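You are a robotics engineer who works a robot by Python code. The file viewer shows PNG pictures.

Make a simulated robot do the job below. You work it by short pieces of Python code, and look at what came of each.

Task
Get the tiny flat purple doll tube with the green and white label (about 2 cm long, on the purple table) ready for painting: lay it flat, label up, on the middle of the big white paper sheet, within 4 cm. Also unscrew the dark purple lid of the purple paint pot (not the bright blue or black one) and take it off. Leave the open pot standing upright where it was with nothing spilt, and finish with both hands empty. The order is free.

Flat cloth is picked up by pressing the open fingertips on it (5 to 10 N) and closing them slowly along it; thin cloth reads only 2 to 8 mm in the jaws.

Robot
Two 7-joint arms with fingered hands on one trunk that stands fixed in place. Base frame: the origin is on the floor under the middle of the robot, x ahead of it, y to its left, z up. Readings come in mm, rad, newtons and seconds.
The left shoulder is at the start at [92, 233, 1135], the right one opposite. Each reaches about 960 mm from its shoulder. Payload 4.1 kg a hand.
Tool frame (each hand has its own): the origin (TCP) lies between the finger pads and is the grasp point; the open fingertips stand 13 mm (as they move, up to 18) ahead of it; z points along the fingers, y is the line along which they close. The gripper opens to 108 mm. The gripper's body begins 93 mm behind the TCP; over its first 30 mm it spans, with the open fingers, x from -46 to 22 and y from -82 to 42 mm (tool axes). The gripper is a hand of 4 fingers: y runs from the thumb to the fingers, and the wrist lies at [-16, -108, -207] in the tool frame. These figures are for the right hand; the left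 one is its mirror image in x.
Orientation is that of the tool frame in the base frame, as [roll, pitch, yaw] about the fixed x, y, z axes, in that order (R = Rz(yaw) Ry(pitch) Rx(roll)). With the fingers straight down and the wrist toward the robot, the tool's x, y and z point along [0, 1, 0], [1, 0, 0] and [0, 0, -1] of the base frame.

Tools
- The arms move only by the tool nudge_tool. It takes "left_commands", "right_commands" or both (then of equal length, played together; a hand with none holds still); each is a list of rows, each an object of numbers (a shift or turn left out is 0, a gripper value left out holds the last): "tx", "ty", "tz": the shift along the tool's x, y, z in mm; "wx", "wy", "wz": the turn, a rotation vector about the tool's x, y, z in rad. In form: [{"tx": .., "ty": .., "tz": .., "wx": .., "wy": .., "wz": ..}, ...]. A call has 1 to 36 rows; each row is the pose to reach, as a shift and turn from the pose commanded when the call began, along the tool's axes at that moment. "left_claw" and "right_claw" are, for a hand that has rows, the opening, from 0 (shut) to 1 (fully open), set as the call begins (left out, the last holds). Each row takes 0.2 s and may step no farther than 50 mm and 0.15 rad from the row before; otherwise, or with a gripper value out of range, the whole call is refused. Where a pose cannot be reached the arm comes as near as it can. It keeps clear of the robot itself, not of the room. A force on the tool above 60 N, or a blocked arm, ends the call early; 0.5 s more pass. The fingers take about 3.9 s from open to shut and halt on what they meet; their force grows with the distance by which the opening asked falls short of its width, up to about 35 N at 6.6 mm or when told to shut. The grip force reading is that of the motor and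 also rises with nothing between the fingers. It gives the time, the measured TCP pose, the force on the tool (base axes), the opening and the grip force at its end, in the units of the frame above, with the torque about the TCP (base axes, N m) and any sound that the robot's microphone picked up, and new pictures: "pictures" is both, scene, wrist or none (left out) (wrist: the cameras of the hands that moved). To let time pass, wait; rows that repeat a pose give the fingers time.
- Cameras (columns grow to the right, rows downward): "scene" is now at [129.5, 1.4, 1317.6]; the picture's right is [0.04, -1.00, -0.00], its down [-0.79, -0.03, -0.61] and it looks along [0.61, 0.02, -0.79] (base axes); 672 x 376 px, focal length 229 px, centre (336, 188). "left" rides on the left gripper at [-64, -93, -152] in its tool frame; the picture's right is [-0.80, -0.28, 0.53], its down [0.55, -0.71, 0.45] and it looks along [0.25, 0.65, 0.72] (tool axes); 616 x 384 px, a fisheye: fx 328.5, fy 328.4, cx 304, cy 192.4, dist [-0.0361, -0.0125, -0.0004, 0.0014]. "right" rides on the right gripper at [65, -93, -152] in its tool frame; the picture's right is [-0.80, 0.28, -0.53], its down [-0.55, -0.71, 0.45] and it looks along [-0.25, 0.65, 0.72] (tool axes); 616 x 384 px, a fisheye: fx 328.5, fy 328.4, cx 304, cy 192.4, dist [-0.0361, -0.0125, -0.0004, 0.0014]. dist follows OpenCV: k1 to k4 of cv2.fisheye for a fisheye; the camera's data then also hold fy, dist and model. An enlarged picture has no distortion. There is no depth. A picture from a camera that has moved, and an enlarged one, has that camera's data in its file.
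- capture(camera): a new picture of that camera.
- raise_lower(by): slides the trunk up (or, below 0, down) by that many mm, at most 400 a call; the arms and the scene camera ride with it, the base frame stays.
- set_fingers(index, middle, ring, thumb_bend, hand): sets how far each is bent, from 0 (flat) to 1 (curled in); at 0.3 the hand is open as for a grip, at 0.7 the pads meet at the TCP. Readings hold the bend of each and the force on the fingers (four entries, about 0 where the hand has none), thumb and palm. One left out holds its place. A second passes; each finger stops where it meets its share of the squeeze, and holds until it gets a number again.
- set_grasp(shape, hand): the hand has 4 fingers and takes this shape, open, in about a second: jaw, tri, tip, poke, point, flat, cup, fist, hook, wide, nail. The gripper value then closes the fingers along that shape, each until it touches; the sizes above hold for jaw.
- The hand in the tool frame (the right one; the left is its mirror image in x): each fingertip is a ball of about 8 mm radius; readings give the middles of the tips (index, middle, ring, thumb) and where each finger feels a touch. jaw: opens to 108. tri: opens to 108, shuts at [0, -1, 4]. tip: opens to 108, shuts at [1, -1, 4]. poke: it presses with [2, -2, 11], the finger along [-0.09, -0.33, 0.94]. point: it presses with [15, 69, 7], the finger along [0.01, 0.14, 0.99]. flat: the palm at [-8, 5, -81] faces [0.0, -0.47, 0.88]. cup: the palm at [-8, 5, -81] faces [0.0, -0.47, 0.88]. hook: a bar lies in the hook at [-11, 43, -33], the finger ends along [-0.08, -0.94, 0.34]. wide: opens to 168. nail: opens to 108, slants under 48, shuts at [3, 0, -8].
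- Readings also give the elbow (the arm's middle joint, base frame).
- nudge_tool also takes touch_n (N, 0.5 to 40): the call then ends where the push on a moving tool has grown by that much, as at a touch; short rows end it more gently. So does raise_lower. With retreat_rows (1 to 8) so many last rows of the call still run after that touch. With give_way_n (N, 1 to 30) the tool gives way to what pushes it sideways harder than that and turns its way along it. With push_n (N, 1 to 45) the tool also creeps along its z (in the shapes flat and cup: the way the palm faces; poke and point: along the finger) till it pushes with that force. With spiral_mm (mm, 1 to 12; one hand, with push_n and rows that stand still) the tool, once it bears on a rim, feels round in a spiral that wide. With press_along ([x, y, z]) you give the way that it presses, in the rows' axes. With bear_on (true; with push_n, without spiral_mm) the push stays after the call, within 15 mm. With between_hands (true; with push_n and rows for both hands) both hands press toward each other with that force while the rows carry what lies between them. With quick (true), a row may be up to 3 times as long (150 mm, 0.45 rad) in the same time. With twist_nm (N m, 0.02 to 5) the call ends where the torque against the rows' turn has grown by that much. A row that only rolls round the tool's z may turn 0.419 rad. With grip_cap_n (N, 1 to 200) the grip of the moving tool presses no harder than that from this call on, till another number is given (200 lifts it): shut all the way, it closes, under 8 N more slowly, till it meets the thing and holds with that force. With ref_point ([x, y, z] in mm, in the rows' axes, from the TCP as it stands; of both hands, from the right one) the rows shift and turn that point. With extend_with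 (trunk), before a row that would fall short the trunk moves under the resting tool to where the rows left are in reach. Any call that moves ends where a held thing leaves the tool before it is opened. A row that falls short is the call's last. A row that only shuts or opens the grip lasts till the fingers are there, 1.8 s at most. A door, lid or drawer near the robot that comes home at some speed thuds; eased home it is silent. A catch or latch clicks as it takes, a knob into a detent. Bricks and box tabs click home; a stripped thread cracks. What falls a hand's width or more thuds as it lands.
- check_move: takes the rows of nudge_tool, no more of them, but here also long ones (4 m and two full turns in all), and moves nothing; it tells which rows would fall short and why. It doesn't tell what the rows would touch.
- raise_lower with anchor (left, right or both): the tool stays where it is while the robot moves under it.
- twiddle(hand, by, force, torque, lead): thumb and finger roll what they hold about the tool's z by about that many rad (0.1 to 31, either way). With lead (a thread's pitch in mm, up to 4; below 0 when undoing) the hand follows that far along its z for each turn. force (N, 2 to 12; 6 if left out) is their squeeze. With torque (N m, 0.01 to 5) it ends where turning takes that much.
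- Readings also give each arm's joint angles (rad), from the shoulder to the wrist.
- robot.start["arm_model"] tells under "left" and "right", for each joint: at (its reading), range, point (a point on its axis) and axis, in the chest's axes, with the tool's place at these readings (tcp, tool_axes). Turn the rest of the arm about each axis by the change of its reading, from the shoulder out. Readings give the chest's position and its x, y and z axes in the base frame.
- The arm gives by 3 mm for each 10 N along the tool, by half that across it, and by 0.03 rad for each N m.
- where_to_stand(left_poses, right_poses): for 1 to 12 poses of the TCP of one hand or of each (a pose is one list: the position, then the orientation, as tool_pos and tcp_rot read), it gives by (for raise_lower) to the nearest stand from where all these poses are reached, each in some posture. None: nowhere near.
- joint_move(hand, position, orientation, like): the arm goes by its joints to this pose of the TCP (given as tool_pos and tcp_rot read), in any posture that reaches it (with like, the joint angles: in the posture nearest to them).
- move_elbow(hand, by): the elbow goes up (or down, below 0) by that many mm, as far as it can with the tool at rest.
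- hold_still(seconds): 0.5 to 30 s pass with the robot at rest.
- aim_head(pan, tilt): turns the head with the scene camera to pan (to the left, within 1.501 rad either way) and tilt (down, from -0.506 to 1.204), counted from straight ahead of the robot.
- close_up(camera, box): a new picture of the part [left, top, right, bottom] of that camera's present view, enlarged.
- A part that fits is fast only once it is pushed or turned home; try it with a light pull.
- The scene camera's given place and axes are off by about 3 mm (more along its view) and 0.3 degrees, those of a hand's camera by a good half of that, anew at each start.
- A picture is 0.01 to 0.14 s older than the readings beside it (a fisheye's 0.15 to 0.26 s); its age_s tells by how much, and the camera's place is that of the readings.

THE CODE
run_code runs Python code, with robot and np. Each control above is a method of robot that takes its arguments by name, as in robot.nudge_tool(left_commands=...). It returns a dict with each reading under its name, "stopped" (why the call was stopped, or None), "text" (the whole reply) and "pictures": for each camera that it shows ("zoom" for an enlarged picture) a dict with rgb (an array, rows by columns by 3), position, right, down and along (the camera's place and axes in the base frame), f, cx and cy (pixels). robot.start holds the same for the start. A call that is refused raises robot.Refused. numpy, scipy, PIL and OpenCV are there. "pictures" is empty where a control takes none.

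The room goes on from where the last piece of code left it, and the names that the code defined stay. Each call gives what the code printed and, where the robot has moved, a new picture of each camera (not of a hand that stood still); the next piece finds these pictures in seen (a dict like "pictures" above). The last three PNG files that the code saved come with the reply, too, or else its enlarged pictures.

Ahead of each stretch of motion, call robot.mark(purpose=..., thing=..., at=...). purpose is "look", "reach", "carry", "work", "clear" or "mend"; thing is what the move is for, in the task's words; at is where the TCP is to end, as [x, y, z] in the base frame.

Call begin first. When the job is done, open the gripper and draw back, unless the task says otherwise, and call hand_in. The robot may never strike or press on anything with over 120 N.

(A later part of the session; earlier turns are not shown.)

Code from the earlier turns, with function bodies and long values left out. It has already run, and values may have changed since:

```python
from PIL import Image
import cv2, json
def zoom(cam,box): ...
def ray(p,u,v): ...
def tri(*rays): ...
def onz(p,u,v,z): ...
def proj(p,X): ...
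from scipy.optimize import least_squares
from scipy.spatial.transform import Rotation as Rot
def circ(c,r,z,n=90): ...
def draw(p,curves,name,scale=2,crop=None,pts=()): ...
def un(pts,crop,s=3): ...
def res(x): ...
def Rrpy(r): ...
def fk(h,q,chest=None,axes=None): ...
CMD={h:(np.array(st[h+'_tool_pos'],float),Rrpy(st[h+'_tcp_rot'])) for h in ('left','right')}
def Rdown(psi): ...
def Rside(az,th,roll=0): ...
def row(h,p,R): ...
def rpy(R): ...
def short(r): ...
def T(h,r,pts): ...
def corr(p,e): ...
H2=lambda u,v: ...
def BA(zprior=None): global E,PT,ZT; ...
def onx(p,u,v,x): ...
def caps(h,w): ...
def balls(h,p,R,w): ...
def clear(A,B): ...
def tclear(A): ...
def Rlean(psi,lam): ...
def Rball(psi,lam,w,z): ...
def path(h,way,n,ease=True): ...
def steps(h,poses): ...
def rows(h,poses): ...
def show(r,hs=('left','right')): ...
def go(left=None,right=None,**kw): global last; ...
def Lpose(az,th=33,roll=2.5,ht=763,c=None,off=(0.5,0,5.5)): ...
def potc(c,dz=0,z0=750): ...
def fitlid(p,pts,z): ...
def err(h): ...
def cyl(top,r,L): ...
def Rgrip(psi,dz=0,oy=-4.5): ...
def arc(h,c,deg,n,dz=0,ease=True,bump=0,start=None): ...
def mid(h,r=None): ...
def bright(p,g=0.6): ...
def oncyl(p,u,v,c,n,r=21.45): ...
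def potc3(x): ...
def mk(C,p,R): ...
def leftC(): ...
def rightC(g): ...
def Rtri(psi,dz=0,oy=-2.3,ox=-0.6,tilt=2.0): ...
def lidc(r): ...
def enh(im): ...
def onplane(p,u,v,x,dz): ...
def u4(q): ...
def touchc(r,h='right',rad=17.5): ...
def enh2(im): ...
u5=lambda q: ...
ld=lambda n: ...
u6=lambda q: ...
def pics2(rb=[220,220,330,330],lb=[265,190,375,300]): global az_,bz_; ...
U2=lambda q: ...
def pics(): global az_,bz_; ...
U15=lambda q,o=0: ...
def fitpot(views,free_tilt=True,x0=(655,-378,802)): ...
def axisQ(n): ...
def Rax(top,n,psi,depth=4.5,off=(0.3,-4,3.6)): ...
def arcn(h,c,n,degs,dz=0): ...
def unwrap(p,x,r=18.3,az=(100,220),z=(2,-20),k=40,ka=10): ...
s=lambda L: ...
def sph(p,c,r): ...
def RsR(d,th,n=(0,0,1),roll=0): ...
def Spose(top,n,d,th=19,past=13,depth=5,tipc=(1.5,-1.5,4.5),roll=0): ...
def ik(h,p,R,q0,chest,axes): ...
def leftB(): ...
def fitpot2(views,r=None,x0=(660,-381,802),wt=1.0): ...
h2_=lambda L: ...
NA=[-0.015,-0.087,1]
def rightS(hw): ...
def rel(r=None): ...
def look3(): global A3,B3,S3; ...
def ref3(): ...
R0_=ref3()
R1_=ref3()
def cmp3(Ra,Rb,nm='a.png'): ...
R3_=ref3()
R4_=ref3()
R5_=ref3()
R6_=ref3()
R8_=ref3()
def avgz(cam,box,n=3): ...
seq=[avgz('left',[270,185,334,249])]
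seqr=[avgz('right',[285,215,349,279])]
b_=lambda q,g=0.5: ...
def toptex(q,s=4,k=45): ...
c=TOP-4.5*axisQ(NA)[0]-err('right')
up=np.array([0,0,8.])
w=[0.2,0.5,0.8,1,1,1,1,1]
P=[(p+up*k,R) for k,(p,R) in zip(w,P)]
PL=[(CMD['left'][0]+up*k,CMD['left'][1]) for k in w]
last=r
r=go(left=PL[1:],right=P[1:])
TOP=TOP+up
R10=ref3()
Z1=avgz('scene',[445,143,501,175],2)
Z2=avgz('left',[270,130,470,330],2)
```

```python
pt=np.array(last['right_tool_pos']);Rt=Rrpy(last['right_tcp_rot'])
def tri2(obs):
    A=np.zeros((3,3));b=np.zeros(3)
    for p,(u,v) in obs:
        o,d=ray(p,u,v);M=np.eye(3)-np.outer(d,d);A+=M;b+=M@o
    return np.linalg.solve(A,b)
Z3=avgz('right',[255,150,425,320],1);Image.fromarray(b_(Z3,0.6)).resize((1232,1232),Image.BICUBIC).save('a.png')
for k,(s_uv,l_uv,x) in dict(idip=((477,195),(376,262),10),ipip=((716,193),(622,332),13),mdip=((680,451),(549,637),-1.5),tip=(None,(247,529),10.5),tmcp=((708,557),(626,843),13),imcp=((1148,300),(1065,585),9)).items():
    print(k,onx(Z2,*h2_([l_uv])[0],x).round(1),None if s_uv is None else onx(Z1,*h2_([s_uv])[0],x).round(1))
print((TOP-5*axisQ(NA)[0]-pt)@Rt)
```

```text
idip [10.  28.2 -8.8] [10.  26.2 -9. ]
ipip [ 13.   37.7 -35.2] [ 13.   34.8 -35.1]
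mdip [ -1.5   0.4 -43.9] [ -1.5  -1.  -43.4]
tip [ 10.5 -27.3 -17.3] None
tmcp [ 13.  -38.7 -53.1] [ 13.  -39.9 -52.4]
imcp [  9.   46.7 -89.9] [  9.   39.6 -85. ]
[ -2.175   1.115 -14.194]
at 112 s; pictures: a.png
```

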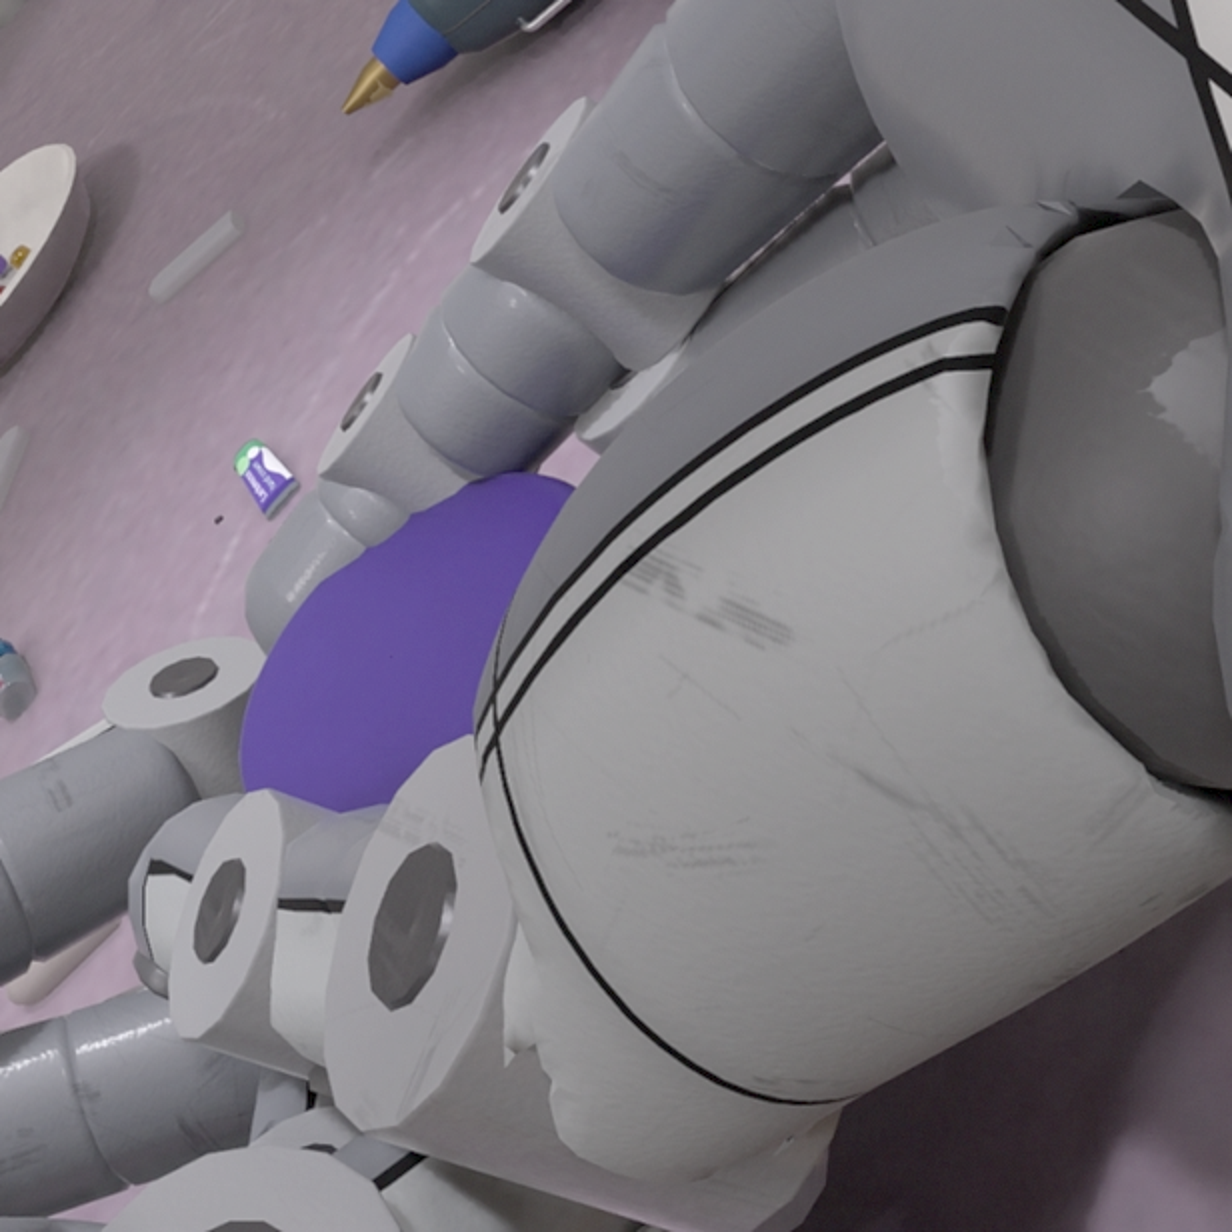

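```python
ch,ax=last['chest position'],last['chest axes']
def qpath(h,degs,sh=(0,0,0)):
    q=np.array(last[h+'_joint angles']);p0,R0,_=fk(h,q,ch,ax);c=TOP-4.5*axisQ(NA)[0]+(p0-np.array(last[h+'_tool_pos']));out=[]
    n=axisQ(NA)[0];cur=0
    for d in degs:
        for dd in np.linspace(cur,d,int(abs(d-cur)/3)+2)[1:]:
            Q=Rot.from_rotvec(n*np.radians(dd)).as_matrix();q,e=ik(h,c+Q@(p0-c)+sh,Q@R0,q,ch,ax)
        cur=d;out.append((q.copy(),e))
    return out,R0.T@(c-p0),c+sh
def lagdev(h,rowdeg,start,tau=0.07,sh=(0,0,0)):
    t=np.arange(0,0.2*len(rowdeg)+0.81,0.1);dg=np.interp(t,np.arange(len(rowdeg)+1)*0.2,[start]+list(rowdeg))
    Qs,cl,c=qpath(h,dg,sh);Q=np.array([q for q,e in Qs]);tt=np.arange(0,t[-1],0.005);U=np.stack([np.interp(tt,t,Q[:,j]) for j in range(7)],1)
    a=U[0].copy();b=a.copy();o=[]
    for u in U:
        a+=(u-a)*0.005/tau;b+=(a-b)*0.005/tau;p,R,P=fk(h,b,ch,ax);o.append(np.r_[p+R@cl-c,np.degrees(np.arctan2(R[1,2],R[0,2]))])
    o=np.array(o);return np.c_[tt,o,np.gradient(np.radians(o[:,3]),tt)][::20],max(e for q,e in Qs)
print(lagdev('right',[5,29],-19)[0].round(2))
for d,(q,e) in zip((15,0,-10,-20,-30),qpath('left',(15,0,-10,-20,-30))[0]): print(d,q.round(2),round(e,3),fk('left',q,ch,ax)[2][5].round())
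print(last['right_joint angles'],qpath('right',[36])[0])
LB=leftB()
def rightD():
    return [('itip',(1,15.7,3.6),(2,26.5,-9),8),('imid',(2,26.5,-9),(4.5,35.5,-35),8),('iprox',(4.5,35.5,-35),(9,33,-84),9),('ttip',(0,-15.6,1.7),(0,-27,-17.3),9.5),('tmid',(0,-27,-17.3),(1,-39,-53),10),('tmeta',(1,-39,-53),(3,-33,-98),14),
      ('mprox',(-11,35,-78),(-10,24,-30.5),9),('mmid',(-10,24,-30.5),(-9,0,-43.6),8),('rprox',(-30,32,-82),(-28.5,22,-38),9),('rmid',(-28.5,22,-38),(-27,-2,-50),8)]
for d in (-30,-20,-10,0,10,20,30,40,50):
    p,R=arcn('right',TOP-4.5*axisQ(NA)[0]-err('right'),NA,[d+1e-6])[0];print(d,clear(mk(rightD(),p+err('right'),R),LB))
```

```text
[[ 0.   -0.   -0.    0.   37.98  0.01]
 [ 0.1   1.04  1.48 -0.3  40.56  0.99]
 [ 0.2   3.29  5.84 -1.4  48.68  1.73]
 [ 0.3   4.86 10.39 -3.1  59.39  1.95]
 [ 0.4   5.33 11.79 -4.6  70.66  1.97]
 [ 0.5   3.44  7.52 -3.52 79.54  1.04]
 [ 0.6   1.29  2.8  -1.41 83.31  0.37]
 [ 0.7   0.39  0.85 -0.44 84.56  0.11]
 [ 0.8   0.11  0.24 -0.12 84.94  0.03]
 [ 0.9   0.03  0.06 -0.03 85.04  0.01]
 [ 1.    0.01  0.02 -0.01 85.07  0.  ]
 [ 1.1   0.    0.   -0.   85.08  0.  ]
 [ 1.2   0.    0.   -0.   85.08  0.  ]]
15 [ 1.06 -0.3  -1.46  0.79 -0.29 -0.91  3.  ] 0.0 [ 460. -268.  857.]
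0 [ 1.09 -0.16 -1.48  0.9  -0.24 -0.65  2.92] 0.0 [ 496. -223.  861.]
-10 [ 1.12 -0.11 -1.5   0.9  -0.2  -0.43  2.88] 0.0 [ 526. -199.  864.]
-20 [ 1.16 -0.08 -1.53  0.83 -0.17 -0.17  2.84] 0.0 [ 560. -180.  866.]
-30 [ 1.2  -0.11 -1.56  0.67 -0.12  0.12  2.79] 0.0 [ 596. -168.  868.]
[0.054, 0.867, -0.37, 1.669, -0.093, 0.0, 2.407] [(array([ 0.444,  1.036, -0.826,  1.111, -0.066,  0.917,  2.489]), np.float64(1.2477846354470175e-05))]
-30 (-10.4, 'tmeta', 'tmeta')
-20 (-5.4, 'tmeta', 'tmcp')
-10 (-0.9, 'tmid', 'tmcp')
0 (0.5, 'tmid', 'tmid')
10 (0.7, 'tmid', 'tmid')
20 (0.7, 'tmid', 'tmid')
30 (0.1, 'tmid', 'tip')
40 (0.1, 'ttip', 'tip')
50 (-0.2, 'ttip', 'tip')
at 112 s; pictures: none, as the robot has not moved
```

```python
ZA=avgz('right',[285,215,349,279],1);ZB=avgz('left',[285,170,365,250],1);ZS=avgz('scene',[448,146,476,166],2)
Image.fromarray(np.hstack([b_(ZA,.6),b_(ZB,.6)])).save('a.png');Image.fromarray(b_(ZS,.6)).save('c.png')
```

```text
at 112 s; pictures: a.png, c.png
```

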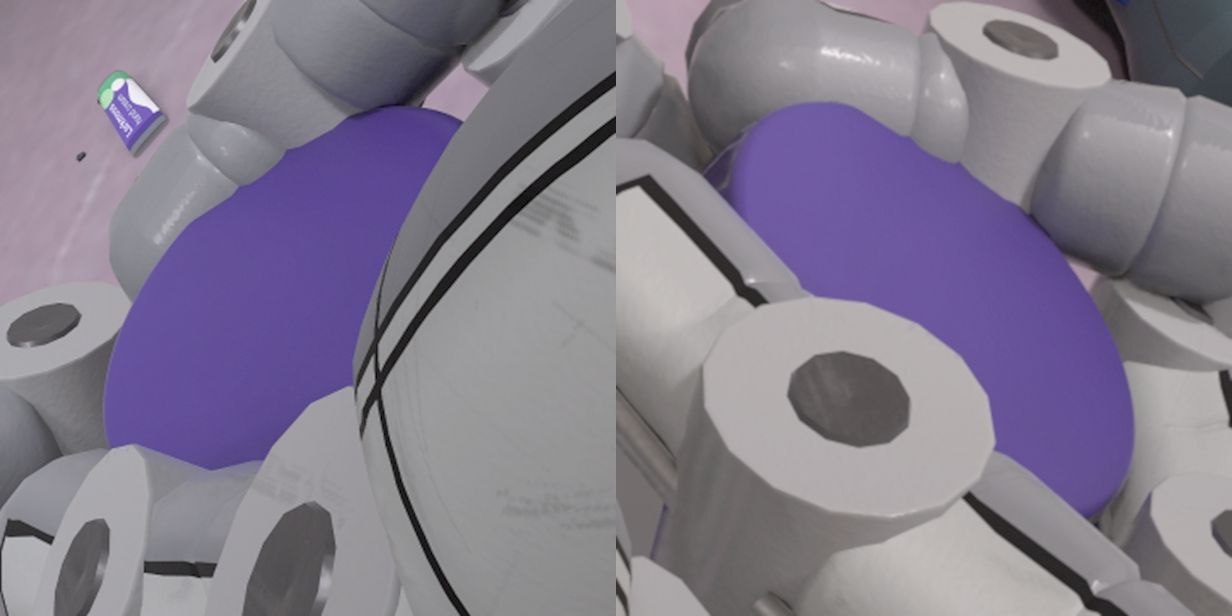

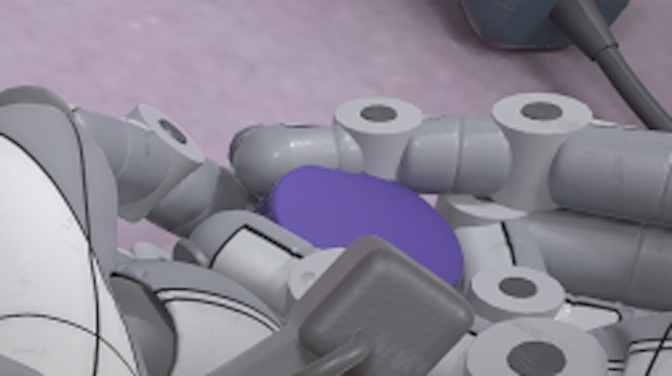

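```python
def fitpot3(views,r=None,x0=None,rs=(20.7,18.4)):
    r=r or last;x0=TOP if x0 is None else x0
    tcs=[(T(h,r,[t for t,f_ in zip(r[h+'_touch'],[r[h+'_finger forces'][i] for i in (0,1,2,4)]) if t and f_>4]),rr) for h,rr in zip(('left','right'),rs) if h+'_touch' in r and max(r[h+'_finger forces'])>4]
    def f(x):
        n=axisQ([x[3],x[4],1])[0];out=[]
        for p,D in views:
            for k,(rr,dz) in dict(top=(18.2,-0.4),lb=(18.2,-9.9),lt=(21.45,-23.6)).items():
                c=x[:3]+n*dz
                for u,v in D.get(k,[]):
                    o,d=ray(p,u,v);X=o+d*np.dot(c-o,n)/np.dot(d,n);out.append(np.linalg.norm(X-c)-rr)
        for tc,rr in tcs:
            q=tc-x[:3];q=q-np.outer(q@n,n);out+=list((np.linalg.norm(q,axis=1)-rr)*0.8)
        return np.r_[out,(x[:3]-x0)/100]
    s=least_squares(f,[*x0,0,0],x_scale=[1,1,1,.03,.03]);print(s.x,s.fun.std());return np.r_[s.x,18.5]
x3=fitpot3([(ZA,{'top':[(105,420),(110,360),(130,305),(160,255),(395,106),(430,110),(458,119)]}),
 (ZB,{'top':[(u-616,v) for u,v in [(780,109),(815,101),(845,105),(1060,252),(1090,302),(1115,360),(1132,430),(1125,480)]]}),
 (ZS,{'top':[(290,171),(310,165),(420,197),(445,218),(461,245)]})])
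TOP=x3[:3].copy();NA=[x3[3],x3[4],1];rel()
print('tool x . axis',np.degrees(np.arcsin(Rt.T@axisQ(NA)[0])))
```

```text
[ 650.078 -379.002  809.744   -0.044   -0.155] 0.602889794578348
left tips [[21.2, -10.8, -32.3], [-27.0, 49.6, -20.3], [-28.4, 60.4, -34.1], [-19.6, -19.4, -30.6]]
left touch [[18.8, -10.4, -33.0], [-1.5, 20.0, -31.4], [-17.5, -12.8, -28.7]]
left torque about axis -0.51 bend [0.54, 1.0, 1.0, 0.69]
right tips [[23.3, 7.2, -7.7], [-27.0, -39.3, 5.0], [-37.1, -48.5, -9.1], [-3.9, 22.8, -8.5]]
right touch [[19.4, -0.9, -6.5], [-1.5, -21.0, -5.6], [-7.1, 16.1, -6.1]]
right torque about axis 0.5 bend [0.64, 1.0, 1.0, 0.63]
tool x . axis [ 70.744   0.921 -19.232]
at 112 s; pictures: none, as the robot has not moved
```

```python
NA=[-0.03,-0.12,1];TOP=TOP+np.array([0.6,0.3,0])
c=TOP-4.5*axisQ(NA)[0]-err('right')
P=arcn('right',c,NA,[-1,-3,-5,-7],dz=5.5)
robot.mark(purpose='reach',thing='dark purple lid of the purple paint pot',at=[float(v) for v in P[-1][0]])
r=go(right=P,right_claw=0,grip_cap_n=3.5);rel()
assert not r['stopped']
R11=ref3();cmp3(R10,R11)
```

```text
t 113.3 stopped None {'left_touch': [[-2.5, 25.0, 1.0], [8.4, 15.9, -28.4], None, [-0.6, -10.2, -1.6]], 'right_touch': [[0.3, 19.4, -3.8], [-8.0, 7.9, -30.5], None, [-0.9, -14.6, -7.0]], "right joints allow a turn about the tool's z of": [2.967, -6.283], 'stops so far': 3}
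  left [644.7, -387.9, 778.7] [-3.046, 1.109, 1.895] F [0.7, -0.3, 4.1] T [0.02, 0.02, -0.15] w 27.1 g 43.9 ff [32.7, 22.4, 0.0, 0.0, 32.3, 0.0] tips [-3.9, 28.8, 3.1] [-0.4, -12.8, 3.8]
  right [659.2, -366.0, 809.3] [-2.854, -1.377, 0.569] F [0.3, -0.1, -5.3] T [0.07, -0.06, 0.14] w 22.5 g 3.5 ff [5.1, 6.8, 0.0, 0.0, 4.5, 0.0] tips [1.0, 20.2, 4.3] [-0.2, -16.2, 3.3]
left tips [[22.2, -10.3, -29.8], [-28.6, 48.9, -16.2], [-28.0, 60.4, -30.1], [-18.5, -19.4, -29.2]]
left touch [[17.9, -8.8, -30.0], [1.9, 19.6, -29.3], [-17.0, -13.9, -27.4]]
left torque about axis -0.14 bend [0.54, 1.0, 1.0, 0.69]
right tips [[26.6, 2.5, -2.5], [-33.7, -32.9, 6.9], [-44.3, -38.8, -8.3], [-1.6, 25.6, -3.4]]
right touch [[20.7, -2.9, -0.8], [-6.4, -16.3, -1.0], [-7.1, 17.0, -1.1]]
right torque about axis 0.14 bend [0.6, 1.0, 1.0, 0.63]
at 113 s; pictures: scene, right, a.png
```

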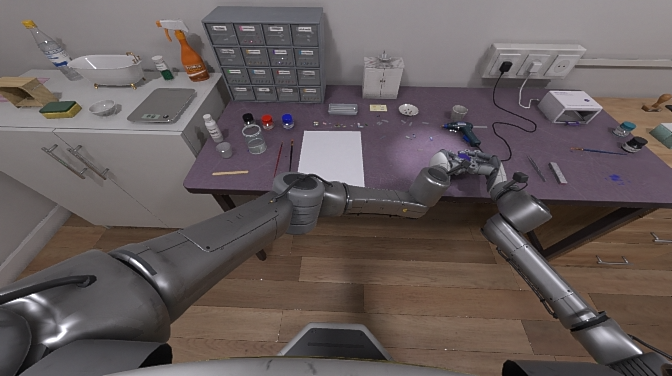

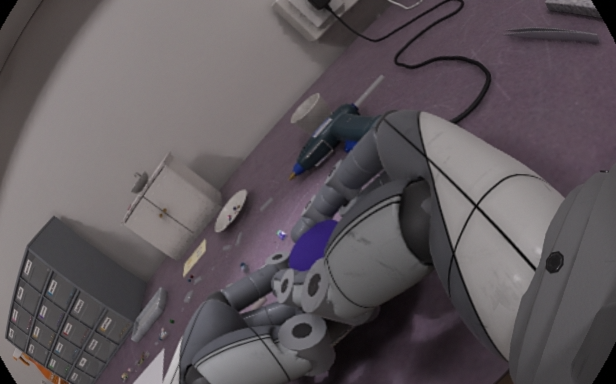

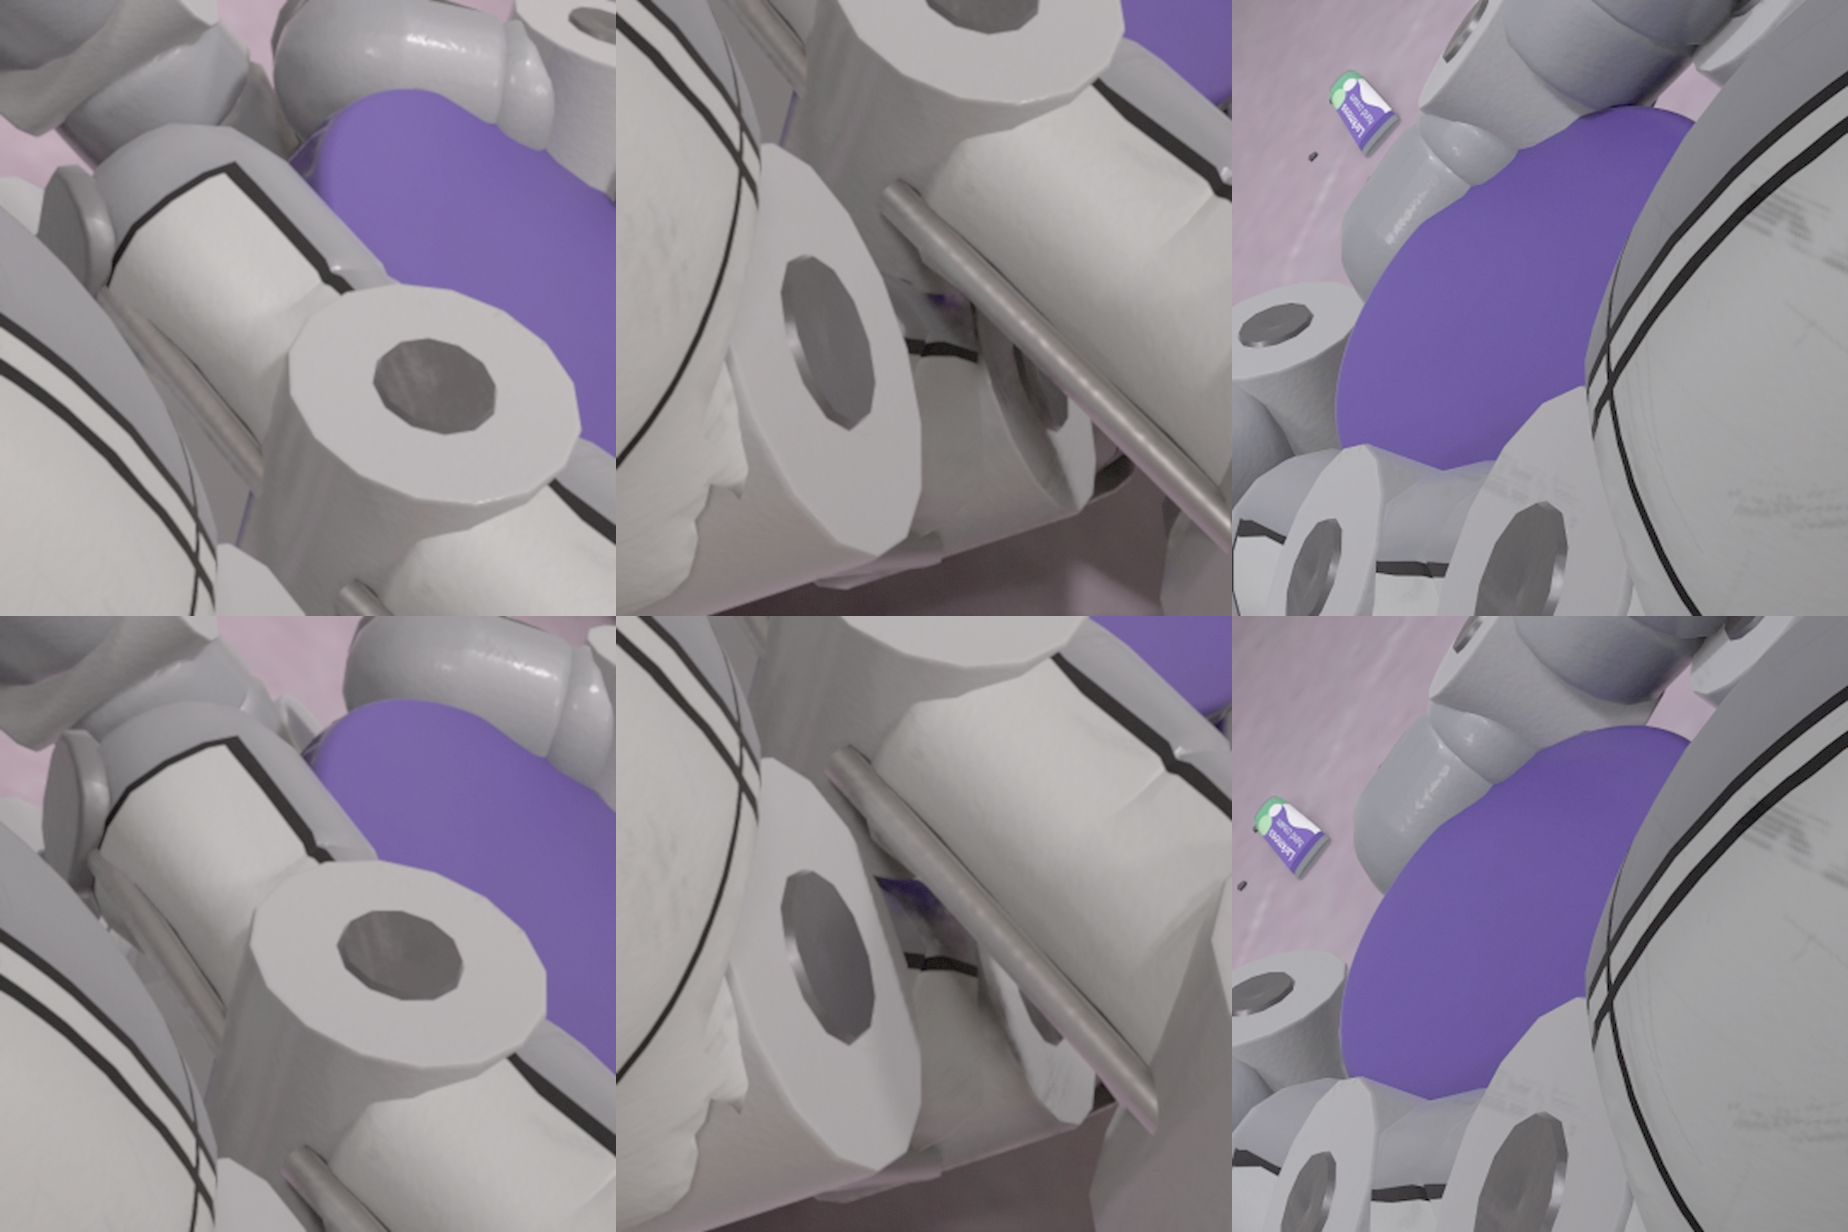

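```python
TOP=TOP+np.array([1.0,-0.9,2.3])
c=TOP-4.5*axisQ(NA)[0]-err('right')
P=arcn('right',c,NA,[-0.5,-1,-1.01],dz=3.2)
r=go(right=P);rel()
assert not r['stopped']
R12=ref3();cmp3(R11,R12)
```

```text
t 114.2 stopped None {'left_touch': [[-2.9, 27.3, 1.0], [7.9, 17.3, -27.8], None, [-0.1, -9.5, -1.0]], 'right_touch': [[-1.4, 18.7, -2.9], [-9.2, 8.8, -30.2], None, [-1.7, -13.3, -4.3]], "right joints allow a turn about the tool's z of": [2.967, -6.283], 'stops so far': 3}
  left [644.9, -387.7, 778.7] [-3.044, 1.11, 1.899] F [0.6, -0.2, 4.5] T [0.04, -0.01, 0.0] w 27.1 g 44.1 ff [32.4, 23.0, 0.0, 0.0, 32.3, 0.0] tips [-3.9, 28.8, 3.1] [-0.4, -12.8, 3.8]
  right [658.9, -366.1, 813.5] [-2.846, -1.381, 0.537] F [-1.3, -0.1, -4.0] T [0.08, 0.0, 0.02] w 22.0 g 3.8 ff [3.6, 4.4, 0.0, 0.0, 3.6, 0.0] tips [0.2, 20.9, 4.2] [-0.2, -16.2, 3.3]
left tips [[21.4, -9.5, -32.2], [-29.6, 49.7, -18.6], [-29.0, 61.2, -32.5], [-19.4, -18.6, -31.6]]
left touch [[19.4, -7.6, -32.3], [2.5, 20.1, -31.6], [-17.1, -13.3, -30.5]]
left torque about axis 0.01 bend [0.54, 1.0, 1.0, 0.69]
right tips [[25.4, 2.4, -1.3], [-35.9, -28.4, 8.0], [-46.1, -35.0, -6.8], [-2.5, 26.8, -1.6]]
right touch [[18.8, -1.5, -0.8], [-7.7, -15.6, -0.5], [-5.7, 19.2, -0.8]]
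right torque about axis 0.03 bend [0.6, 0.99, 1.0, 0.64]
at 114 s; pictures: scene, a.png
```

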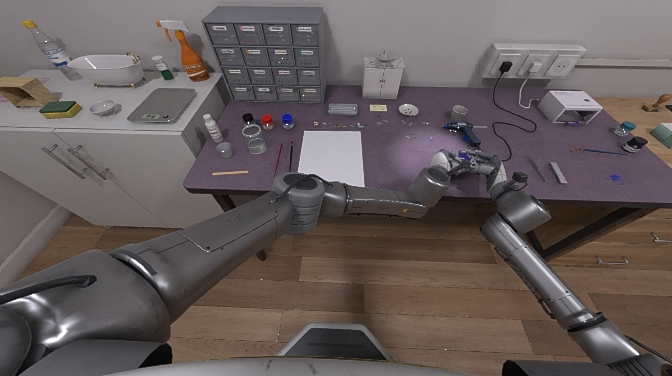

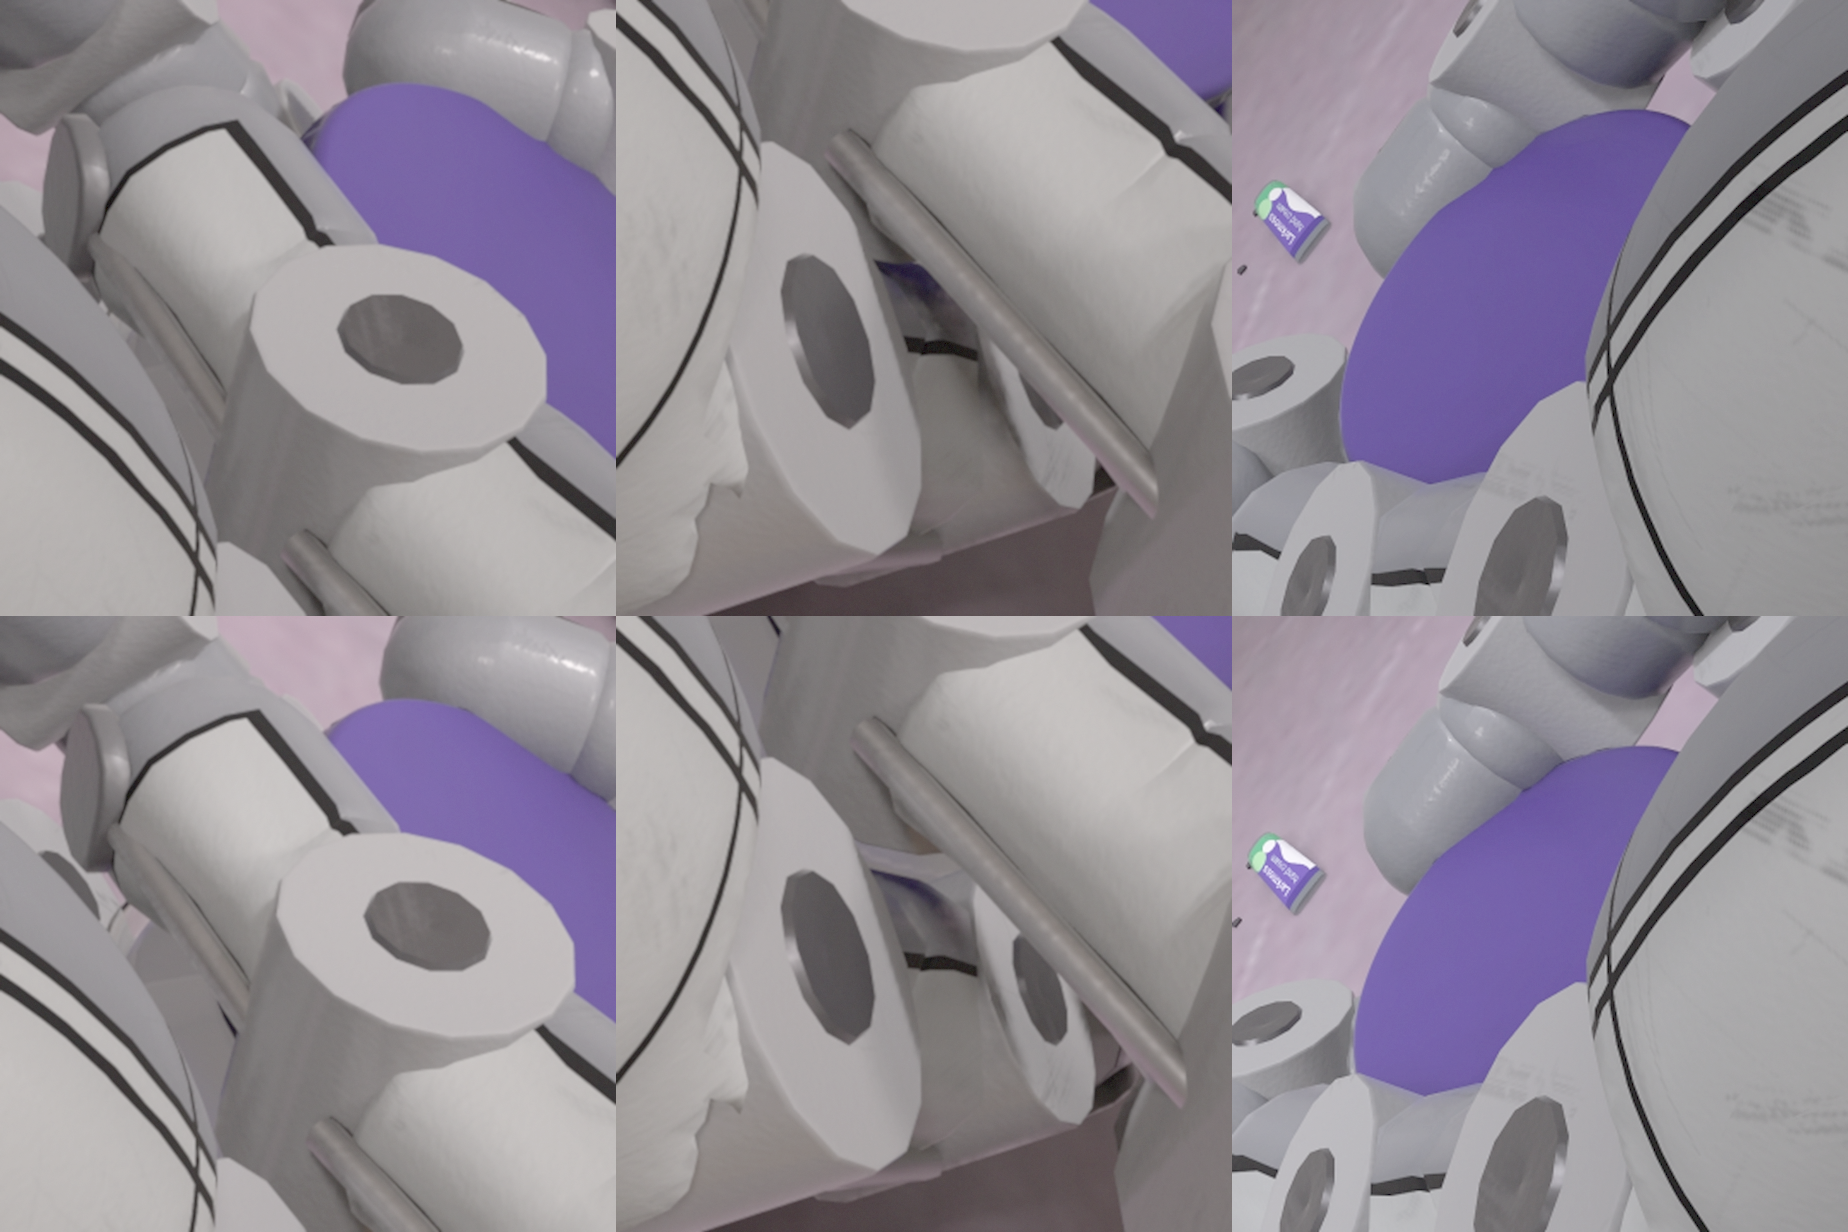

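```python
TOP=TOP+np.array([0,2.0,0])
c=TOP-1*axisQ(NA)[0]-err('right')
robot.mark(purpose='work',thing='dark purple lid of the purple paint pot',at=[float(v) for v in last['right_tool_pos']])
p,R=CMD['right'];n_=axisQ(NA)[0]
r=go(right=[(p-n_*3.5,R),(p-n_*6,R)],right_claw=0,grip_cap_n=200);rel();print(r['right_fingertips'])
assert not r['stopped'] and min(r['right_finger forces'][0],r['right_finger forces'][4])>15
c=TOP-3*axisQ(NA)[0]-err('right')
r=go(right=arcn('right',c,NA,[5,10,15],dz=-1));rel();print(r['right_fingertips'])
R13=ref3();cmp3(R12,R13)
```

```text
t 115.0 stopped None {'left_touch': [[-2.9, 26.1, 0.9], [9.5, 17.2, -28.1], None, [0.7, -9.6, -0.8]], 'right_touch': [[0.3, 15.1, -2.6], [-8.2, 9.1, -31.7], None, [-1.2, -13.0, -7.0]], "right joints allow a turn about the tool's z of": [2.967, -6.283], 'stops so far': 3}
  left [643.8, -387.2, 776.2] [-3.03, 1.111, 1.913] F [-1.3, -0.7, -2.2] T [-0.05, 0.12, -0.02] w 27.1 g 43.4 ff [32.1, 22.0, 0.0, 0.0, 32.9, 0.0] tips [-2.5, 28.7, 3.8] [-0.4, -12.8, 3.8]
  right [659.8, -366.6, 810.1] [-2.858, -1.384, 0.55] F [1.0, 1.1, 2.6] T [0.04, -0.14, 0.07] w 18.9 g 35.3 ff [28.2, 23.5, 0.1, 0.0, 37.0, 0.0] tips [1.7, 15.0, 3.0] [-0.2, -14.1, 1.2]
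left tips [[20.0, -11.5, -36.2], [-30.7, 47.9, -21.0], [-30.2, 59.4, -34.9], [-20.5, -20.4, -33.7]]
left touch [[17.0, -9.5, -34.6], [0.9, 19.0, -35.4], [-18.5, -15.0, -33.6]]
left torque about axis -0.04 bend [0.54, 1.0, 1.0, 0.69]
right tips [[21.3, 3.0, -2.6], [-35.3, -35.6, 6.1], [-46.0, -40.9, -9.1], [-1.6, 21.0, -4.1]]
right touch [[17.5, -1.3, -2.4], [-7.4, -19.6, -2.3], [-6.3, 14.3, -2.7]]
right torque about axis 0.08 bend [0.66, 1.0, 1.0, 0.64]
[[1.7, 15.0, 3.0], [-8.8, -0.5, -63.5], [-26.5, -4.8, -69.9], [-0.2, -14.1, 1.2]]
t 116.1 stopped None {'left_touch': [[-1.5, 27.2, -1.3], [8.3, 18.2, -27.2], None, [0.1, -8.4, 0.3]], 'right_touch': [[-4.4, 13.4, -16.0], [-10.0, 13.5, -30.2], None, [-0.6, -9.3, -3.5]], "right joints allow a turn about the tool's z of": [0.873, -1.745], 'stops so far': 3}
  left [646.4, -388.8, 775.7] [-3.023, 1.116, 1.931] F [4.3, -3.7, -7.1] T [-0.35, 0.11, 0.18] w 27.3 g 47.0 ff [32.1, 27.2, 0.1, 0.0, 34.4, 0.1] tips [-2.5, 28.7, 3.8] [-0.4, -12.8, 3.8]
  right [655.9, -363.3, 810.2] [-2.949, -1.406, 0.895] F [-4.8, 3.8, 7.1] T [0.24, 0.13, -0.38] w 14.8 g 34.9 ff [0.6, 21.3, 0.1, 0.0, 38.1, 0.0] tips [3.7, -2.7, -4.2] [0.8, -12.3, 1.7]
left tips [[22.5, -12.8, -36.7], [-28.7, 45.7, -21.6], [-28.5, 57.5, -35.6], [-17.9, -22.1, -34.1]]
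left touch [[19.9, -8.1, -35.7], [4.5, 16.5, -35.3], [-14.4, -17.7, -33.8]]
left torque about axis 0.27 bend [0.54, 1.0, 1.0, 0.69]
right tips [[0.4, 12.6, 1.1], [-26.9, -42.2, 5.0], [-34.3, -51.5, -10.5], [-5.9, 21.4, -3.3]]
right touch [[8.2, -7.0, -3.5], [1.2, -20.4, -4.9], [-5.7, 15.2, -3.2]]
right torque about axis -0.32 bend [0.75, 1.0, 1.0, 0.65]
[[3.7, -2.7, -4.2], [-9.5, -1.1, -64.1], [-27.6, -3.3, -71.0], [0.8, -12.3, 1.7]]
at 116 s; pictures: scene, right, left, a.png
```

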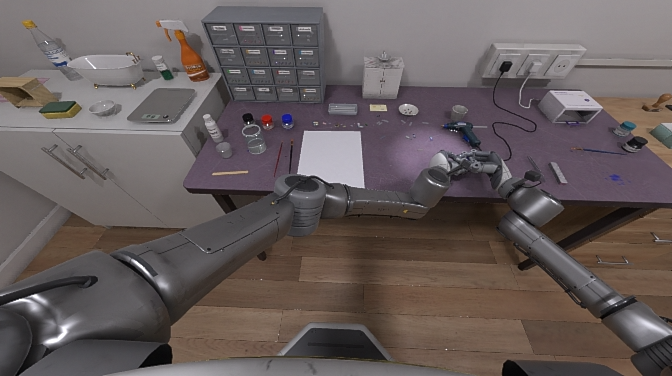

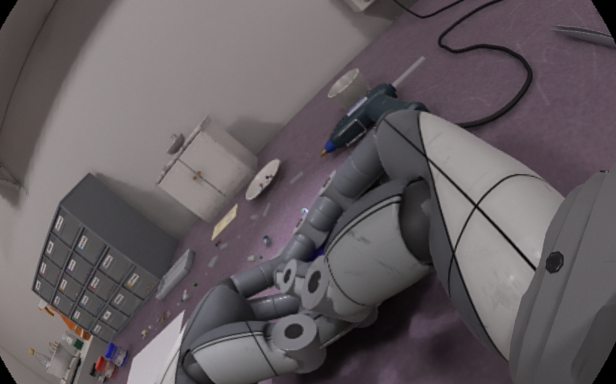

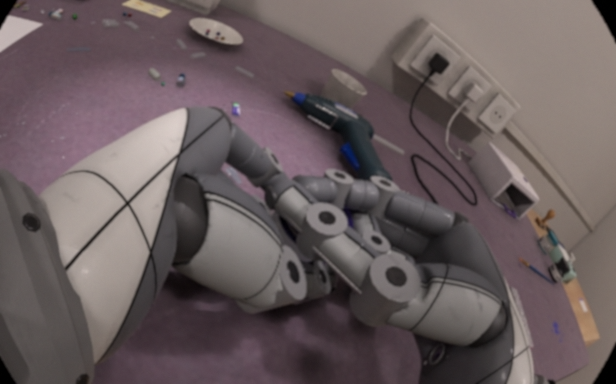

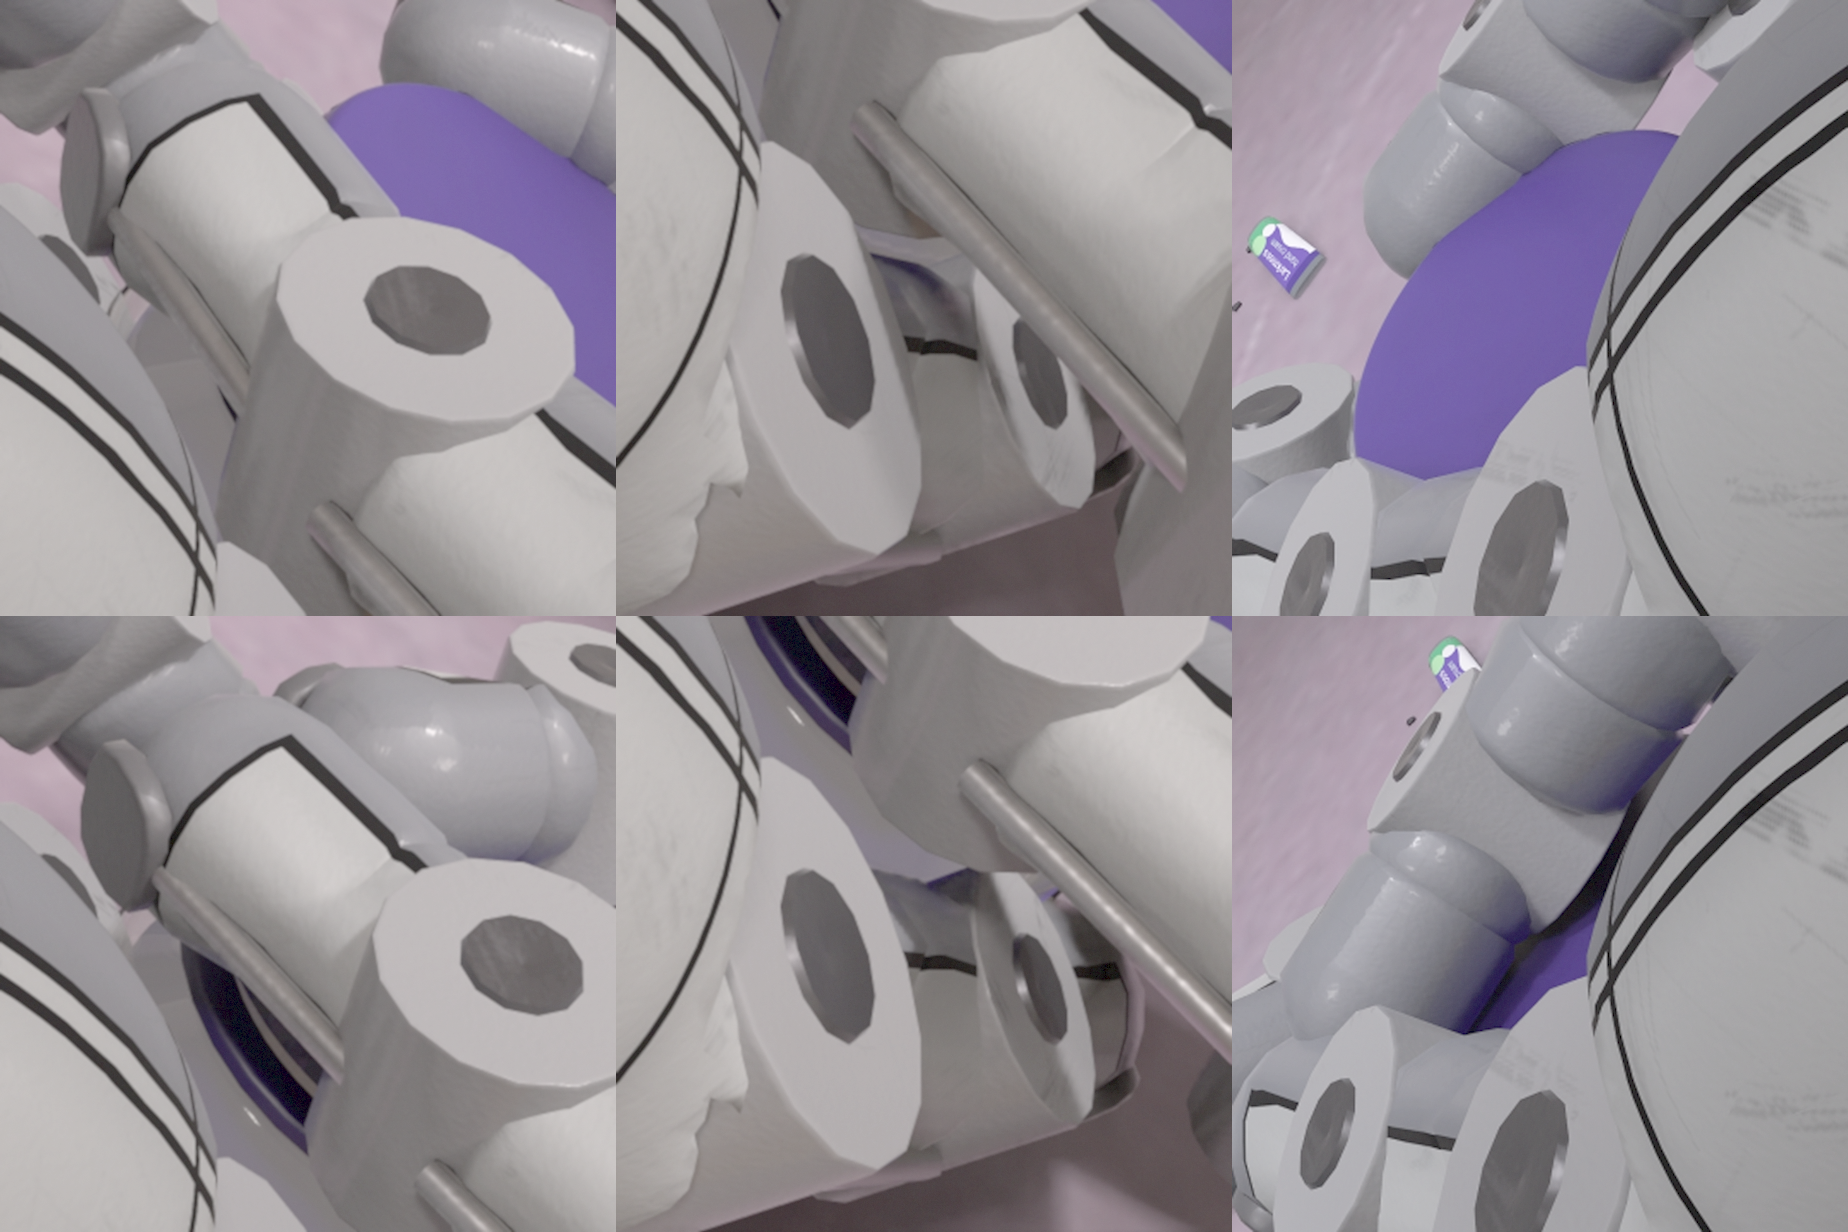

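```python
n_=axisQ(NA)[0]
c=TOP-3*n_-err('right')
up=np.array([0,0,10.])
P=arcn('right',c,NA,[-1,-4,-7,-10,-12,-13],dz=0);w=[0,0.1,0.35,0.65,0.9,1];dzr=[2,3,3,3,1,-1.5]
P=[(p+up*k+n_*z,R) for k,z,(p,R) in zip(w,dzr,P)];PL=[(CMD['left'][0]+up*k,CMD['left'][1]) for k in w]
robot.mark(purpose='mend',thing='dark purple lid of the purple paint pot',at=[float(v) for v in P[-1][0]])
r=go(left=PL,right=P,right_claw=0.31);TOP=TOP+up+np.array([0,-1,-2]);rel();print(r['right_fingertips'])
ZA=avgz('right',[275,215,349,289],1);ZB=avgz('left',[285,170,365,250],1);ZS=avgz('scene',[448,143,476,163],2)
Image.fromarray(np.hstack([b_(ZA,.6),b_(ZB,.6)])).save('a.png');Image.fromarray(b_(ZS,.6)).save('c.png')
```

```text
t 117.8 stopped None {'left_touch': [[-3.1, 27.5, 0.9], [7.6, 17.9, -26.9], None, [0.4, -9.8, -0.2]], 'right_touch': [None, [-9.2, 5.2, -24.9], None, [-9.5, -39.2, -18.3]], "left joints allow a turn about the tool's z of": [0.349, -0.873], "right joints allow a turn about the tool's z of": [2.967, -6.283], 'stops so far': 3}
  left [648.4, -384.7, 786.9] [-3.042, 1.117, 1.909] F [3.2, 6.2, -6.1] T [-0.28, 0.0, -0.12] w 27.0 g 47.9 ff [32.3, 31.4, 0.1, 0.1, 33.2, 0.0] tips [-2.5, 28.7, 3.8] [-0.4, -12.8, 3.8]
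  right [659.6, -368.0, 818.4] [-2.852, -1.371, 0.579] F [-2.9, -6.1, 5.5] T [-0.05, 0.23, 0.11] w 33.1 g 0.0 ff [0.0, 4.7, 0.1, 0.0, 0.2, 0.0] tips [0.3, 25.0, 4.9] [-2.0, -24.0, 3.6]
left tips [[24.6, -7.5, -33.9], [-26.7, 50.3, -20.1], [-26.1, 63.0, -33.2], [-15.8, -16.7, -31.7]]
left touch [[23.0, -5.2, -32.3], [6.6, 21.4, -32.0], [-13.8, -12.0, -31.4]]
left torque about axis -0.1 bend [0.54, 1.0, 1.0, 0.69]
right tips [[29.9, -2.4, -4.3], [-27.2, -25.2, 2.2], [-39.4, -34.3, -11.0], [-8.5, 28.1, -6.1]]
right touch [[-5.5, -13.2, -4.5], [-35.1, 20.5, -6.7]]
right torque about axis 0.07 bend [0.56, 0.92, 0.95, 0.58]
[[0.3, 25.0, 4.9], [-9.7, -3.4, -49.1], [-26.7, -6.7, -59.4], [-2.0, -24.0, 3.6]]
at 118 s; pictures: scene, right, left, a.png, c.png
```

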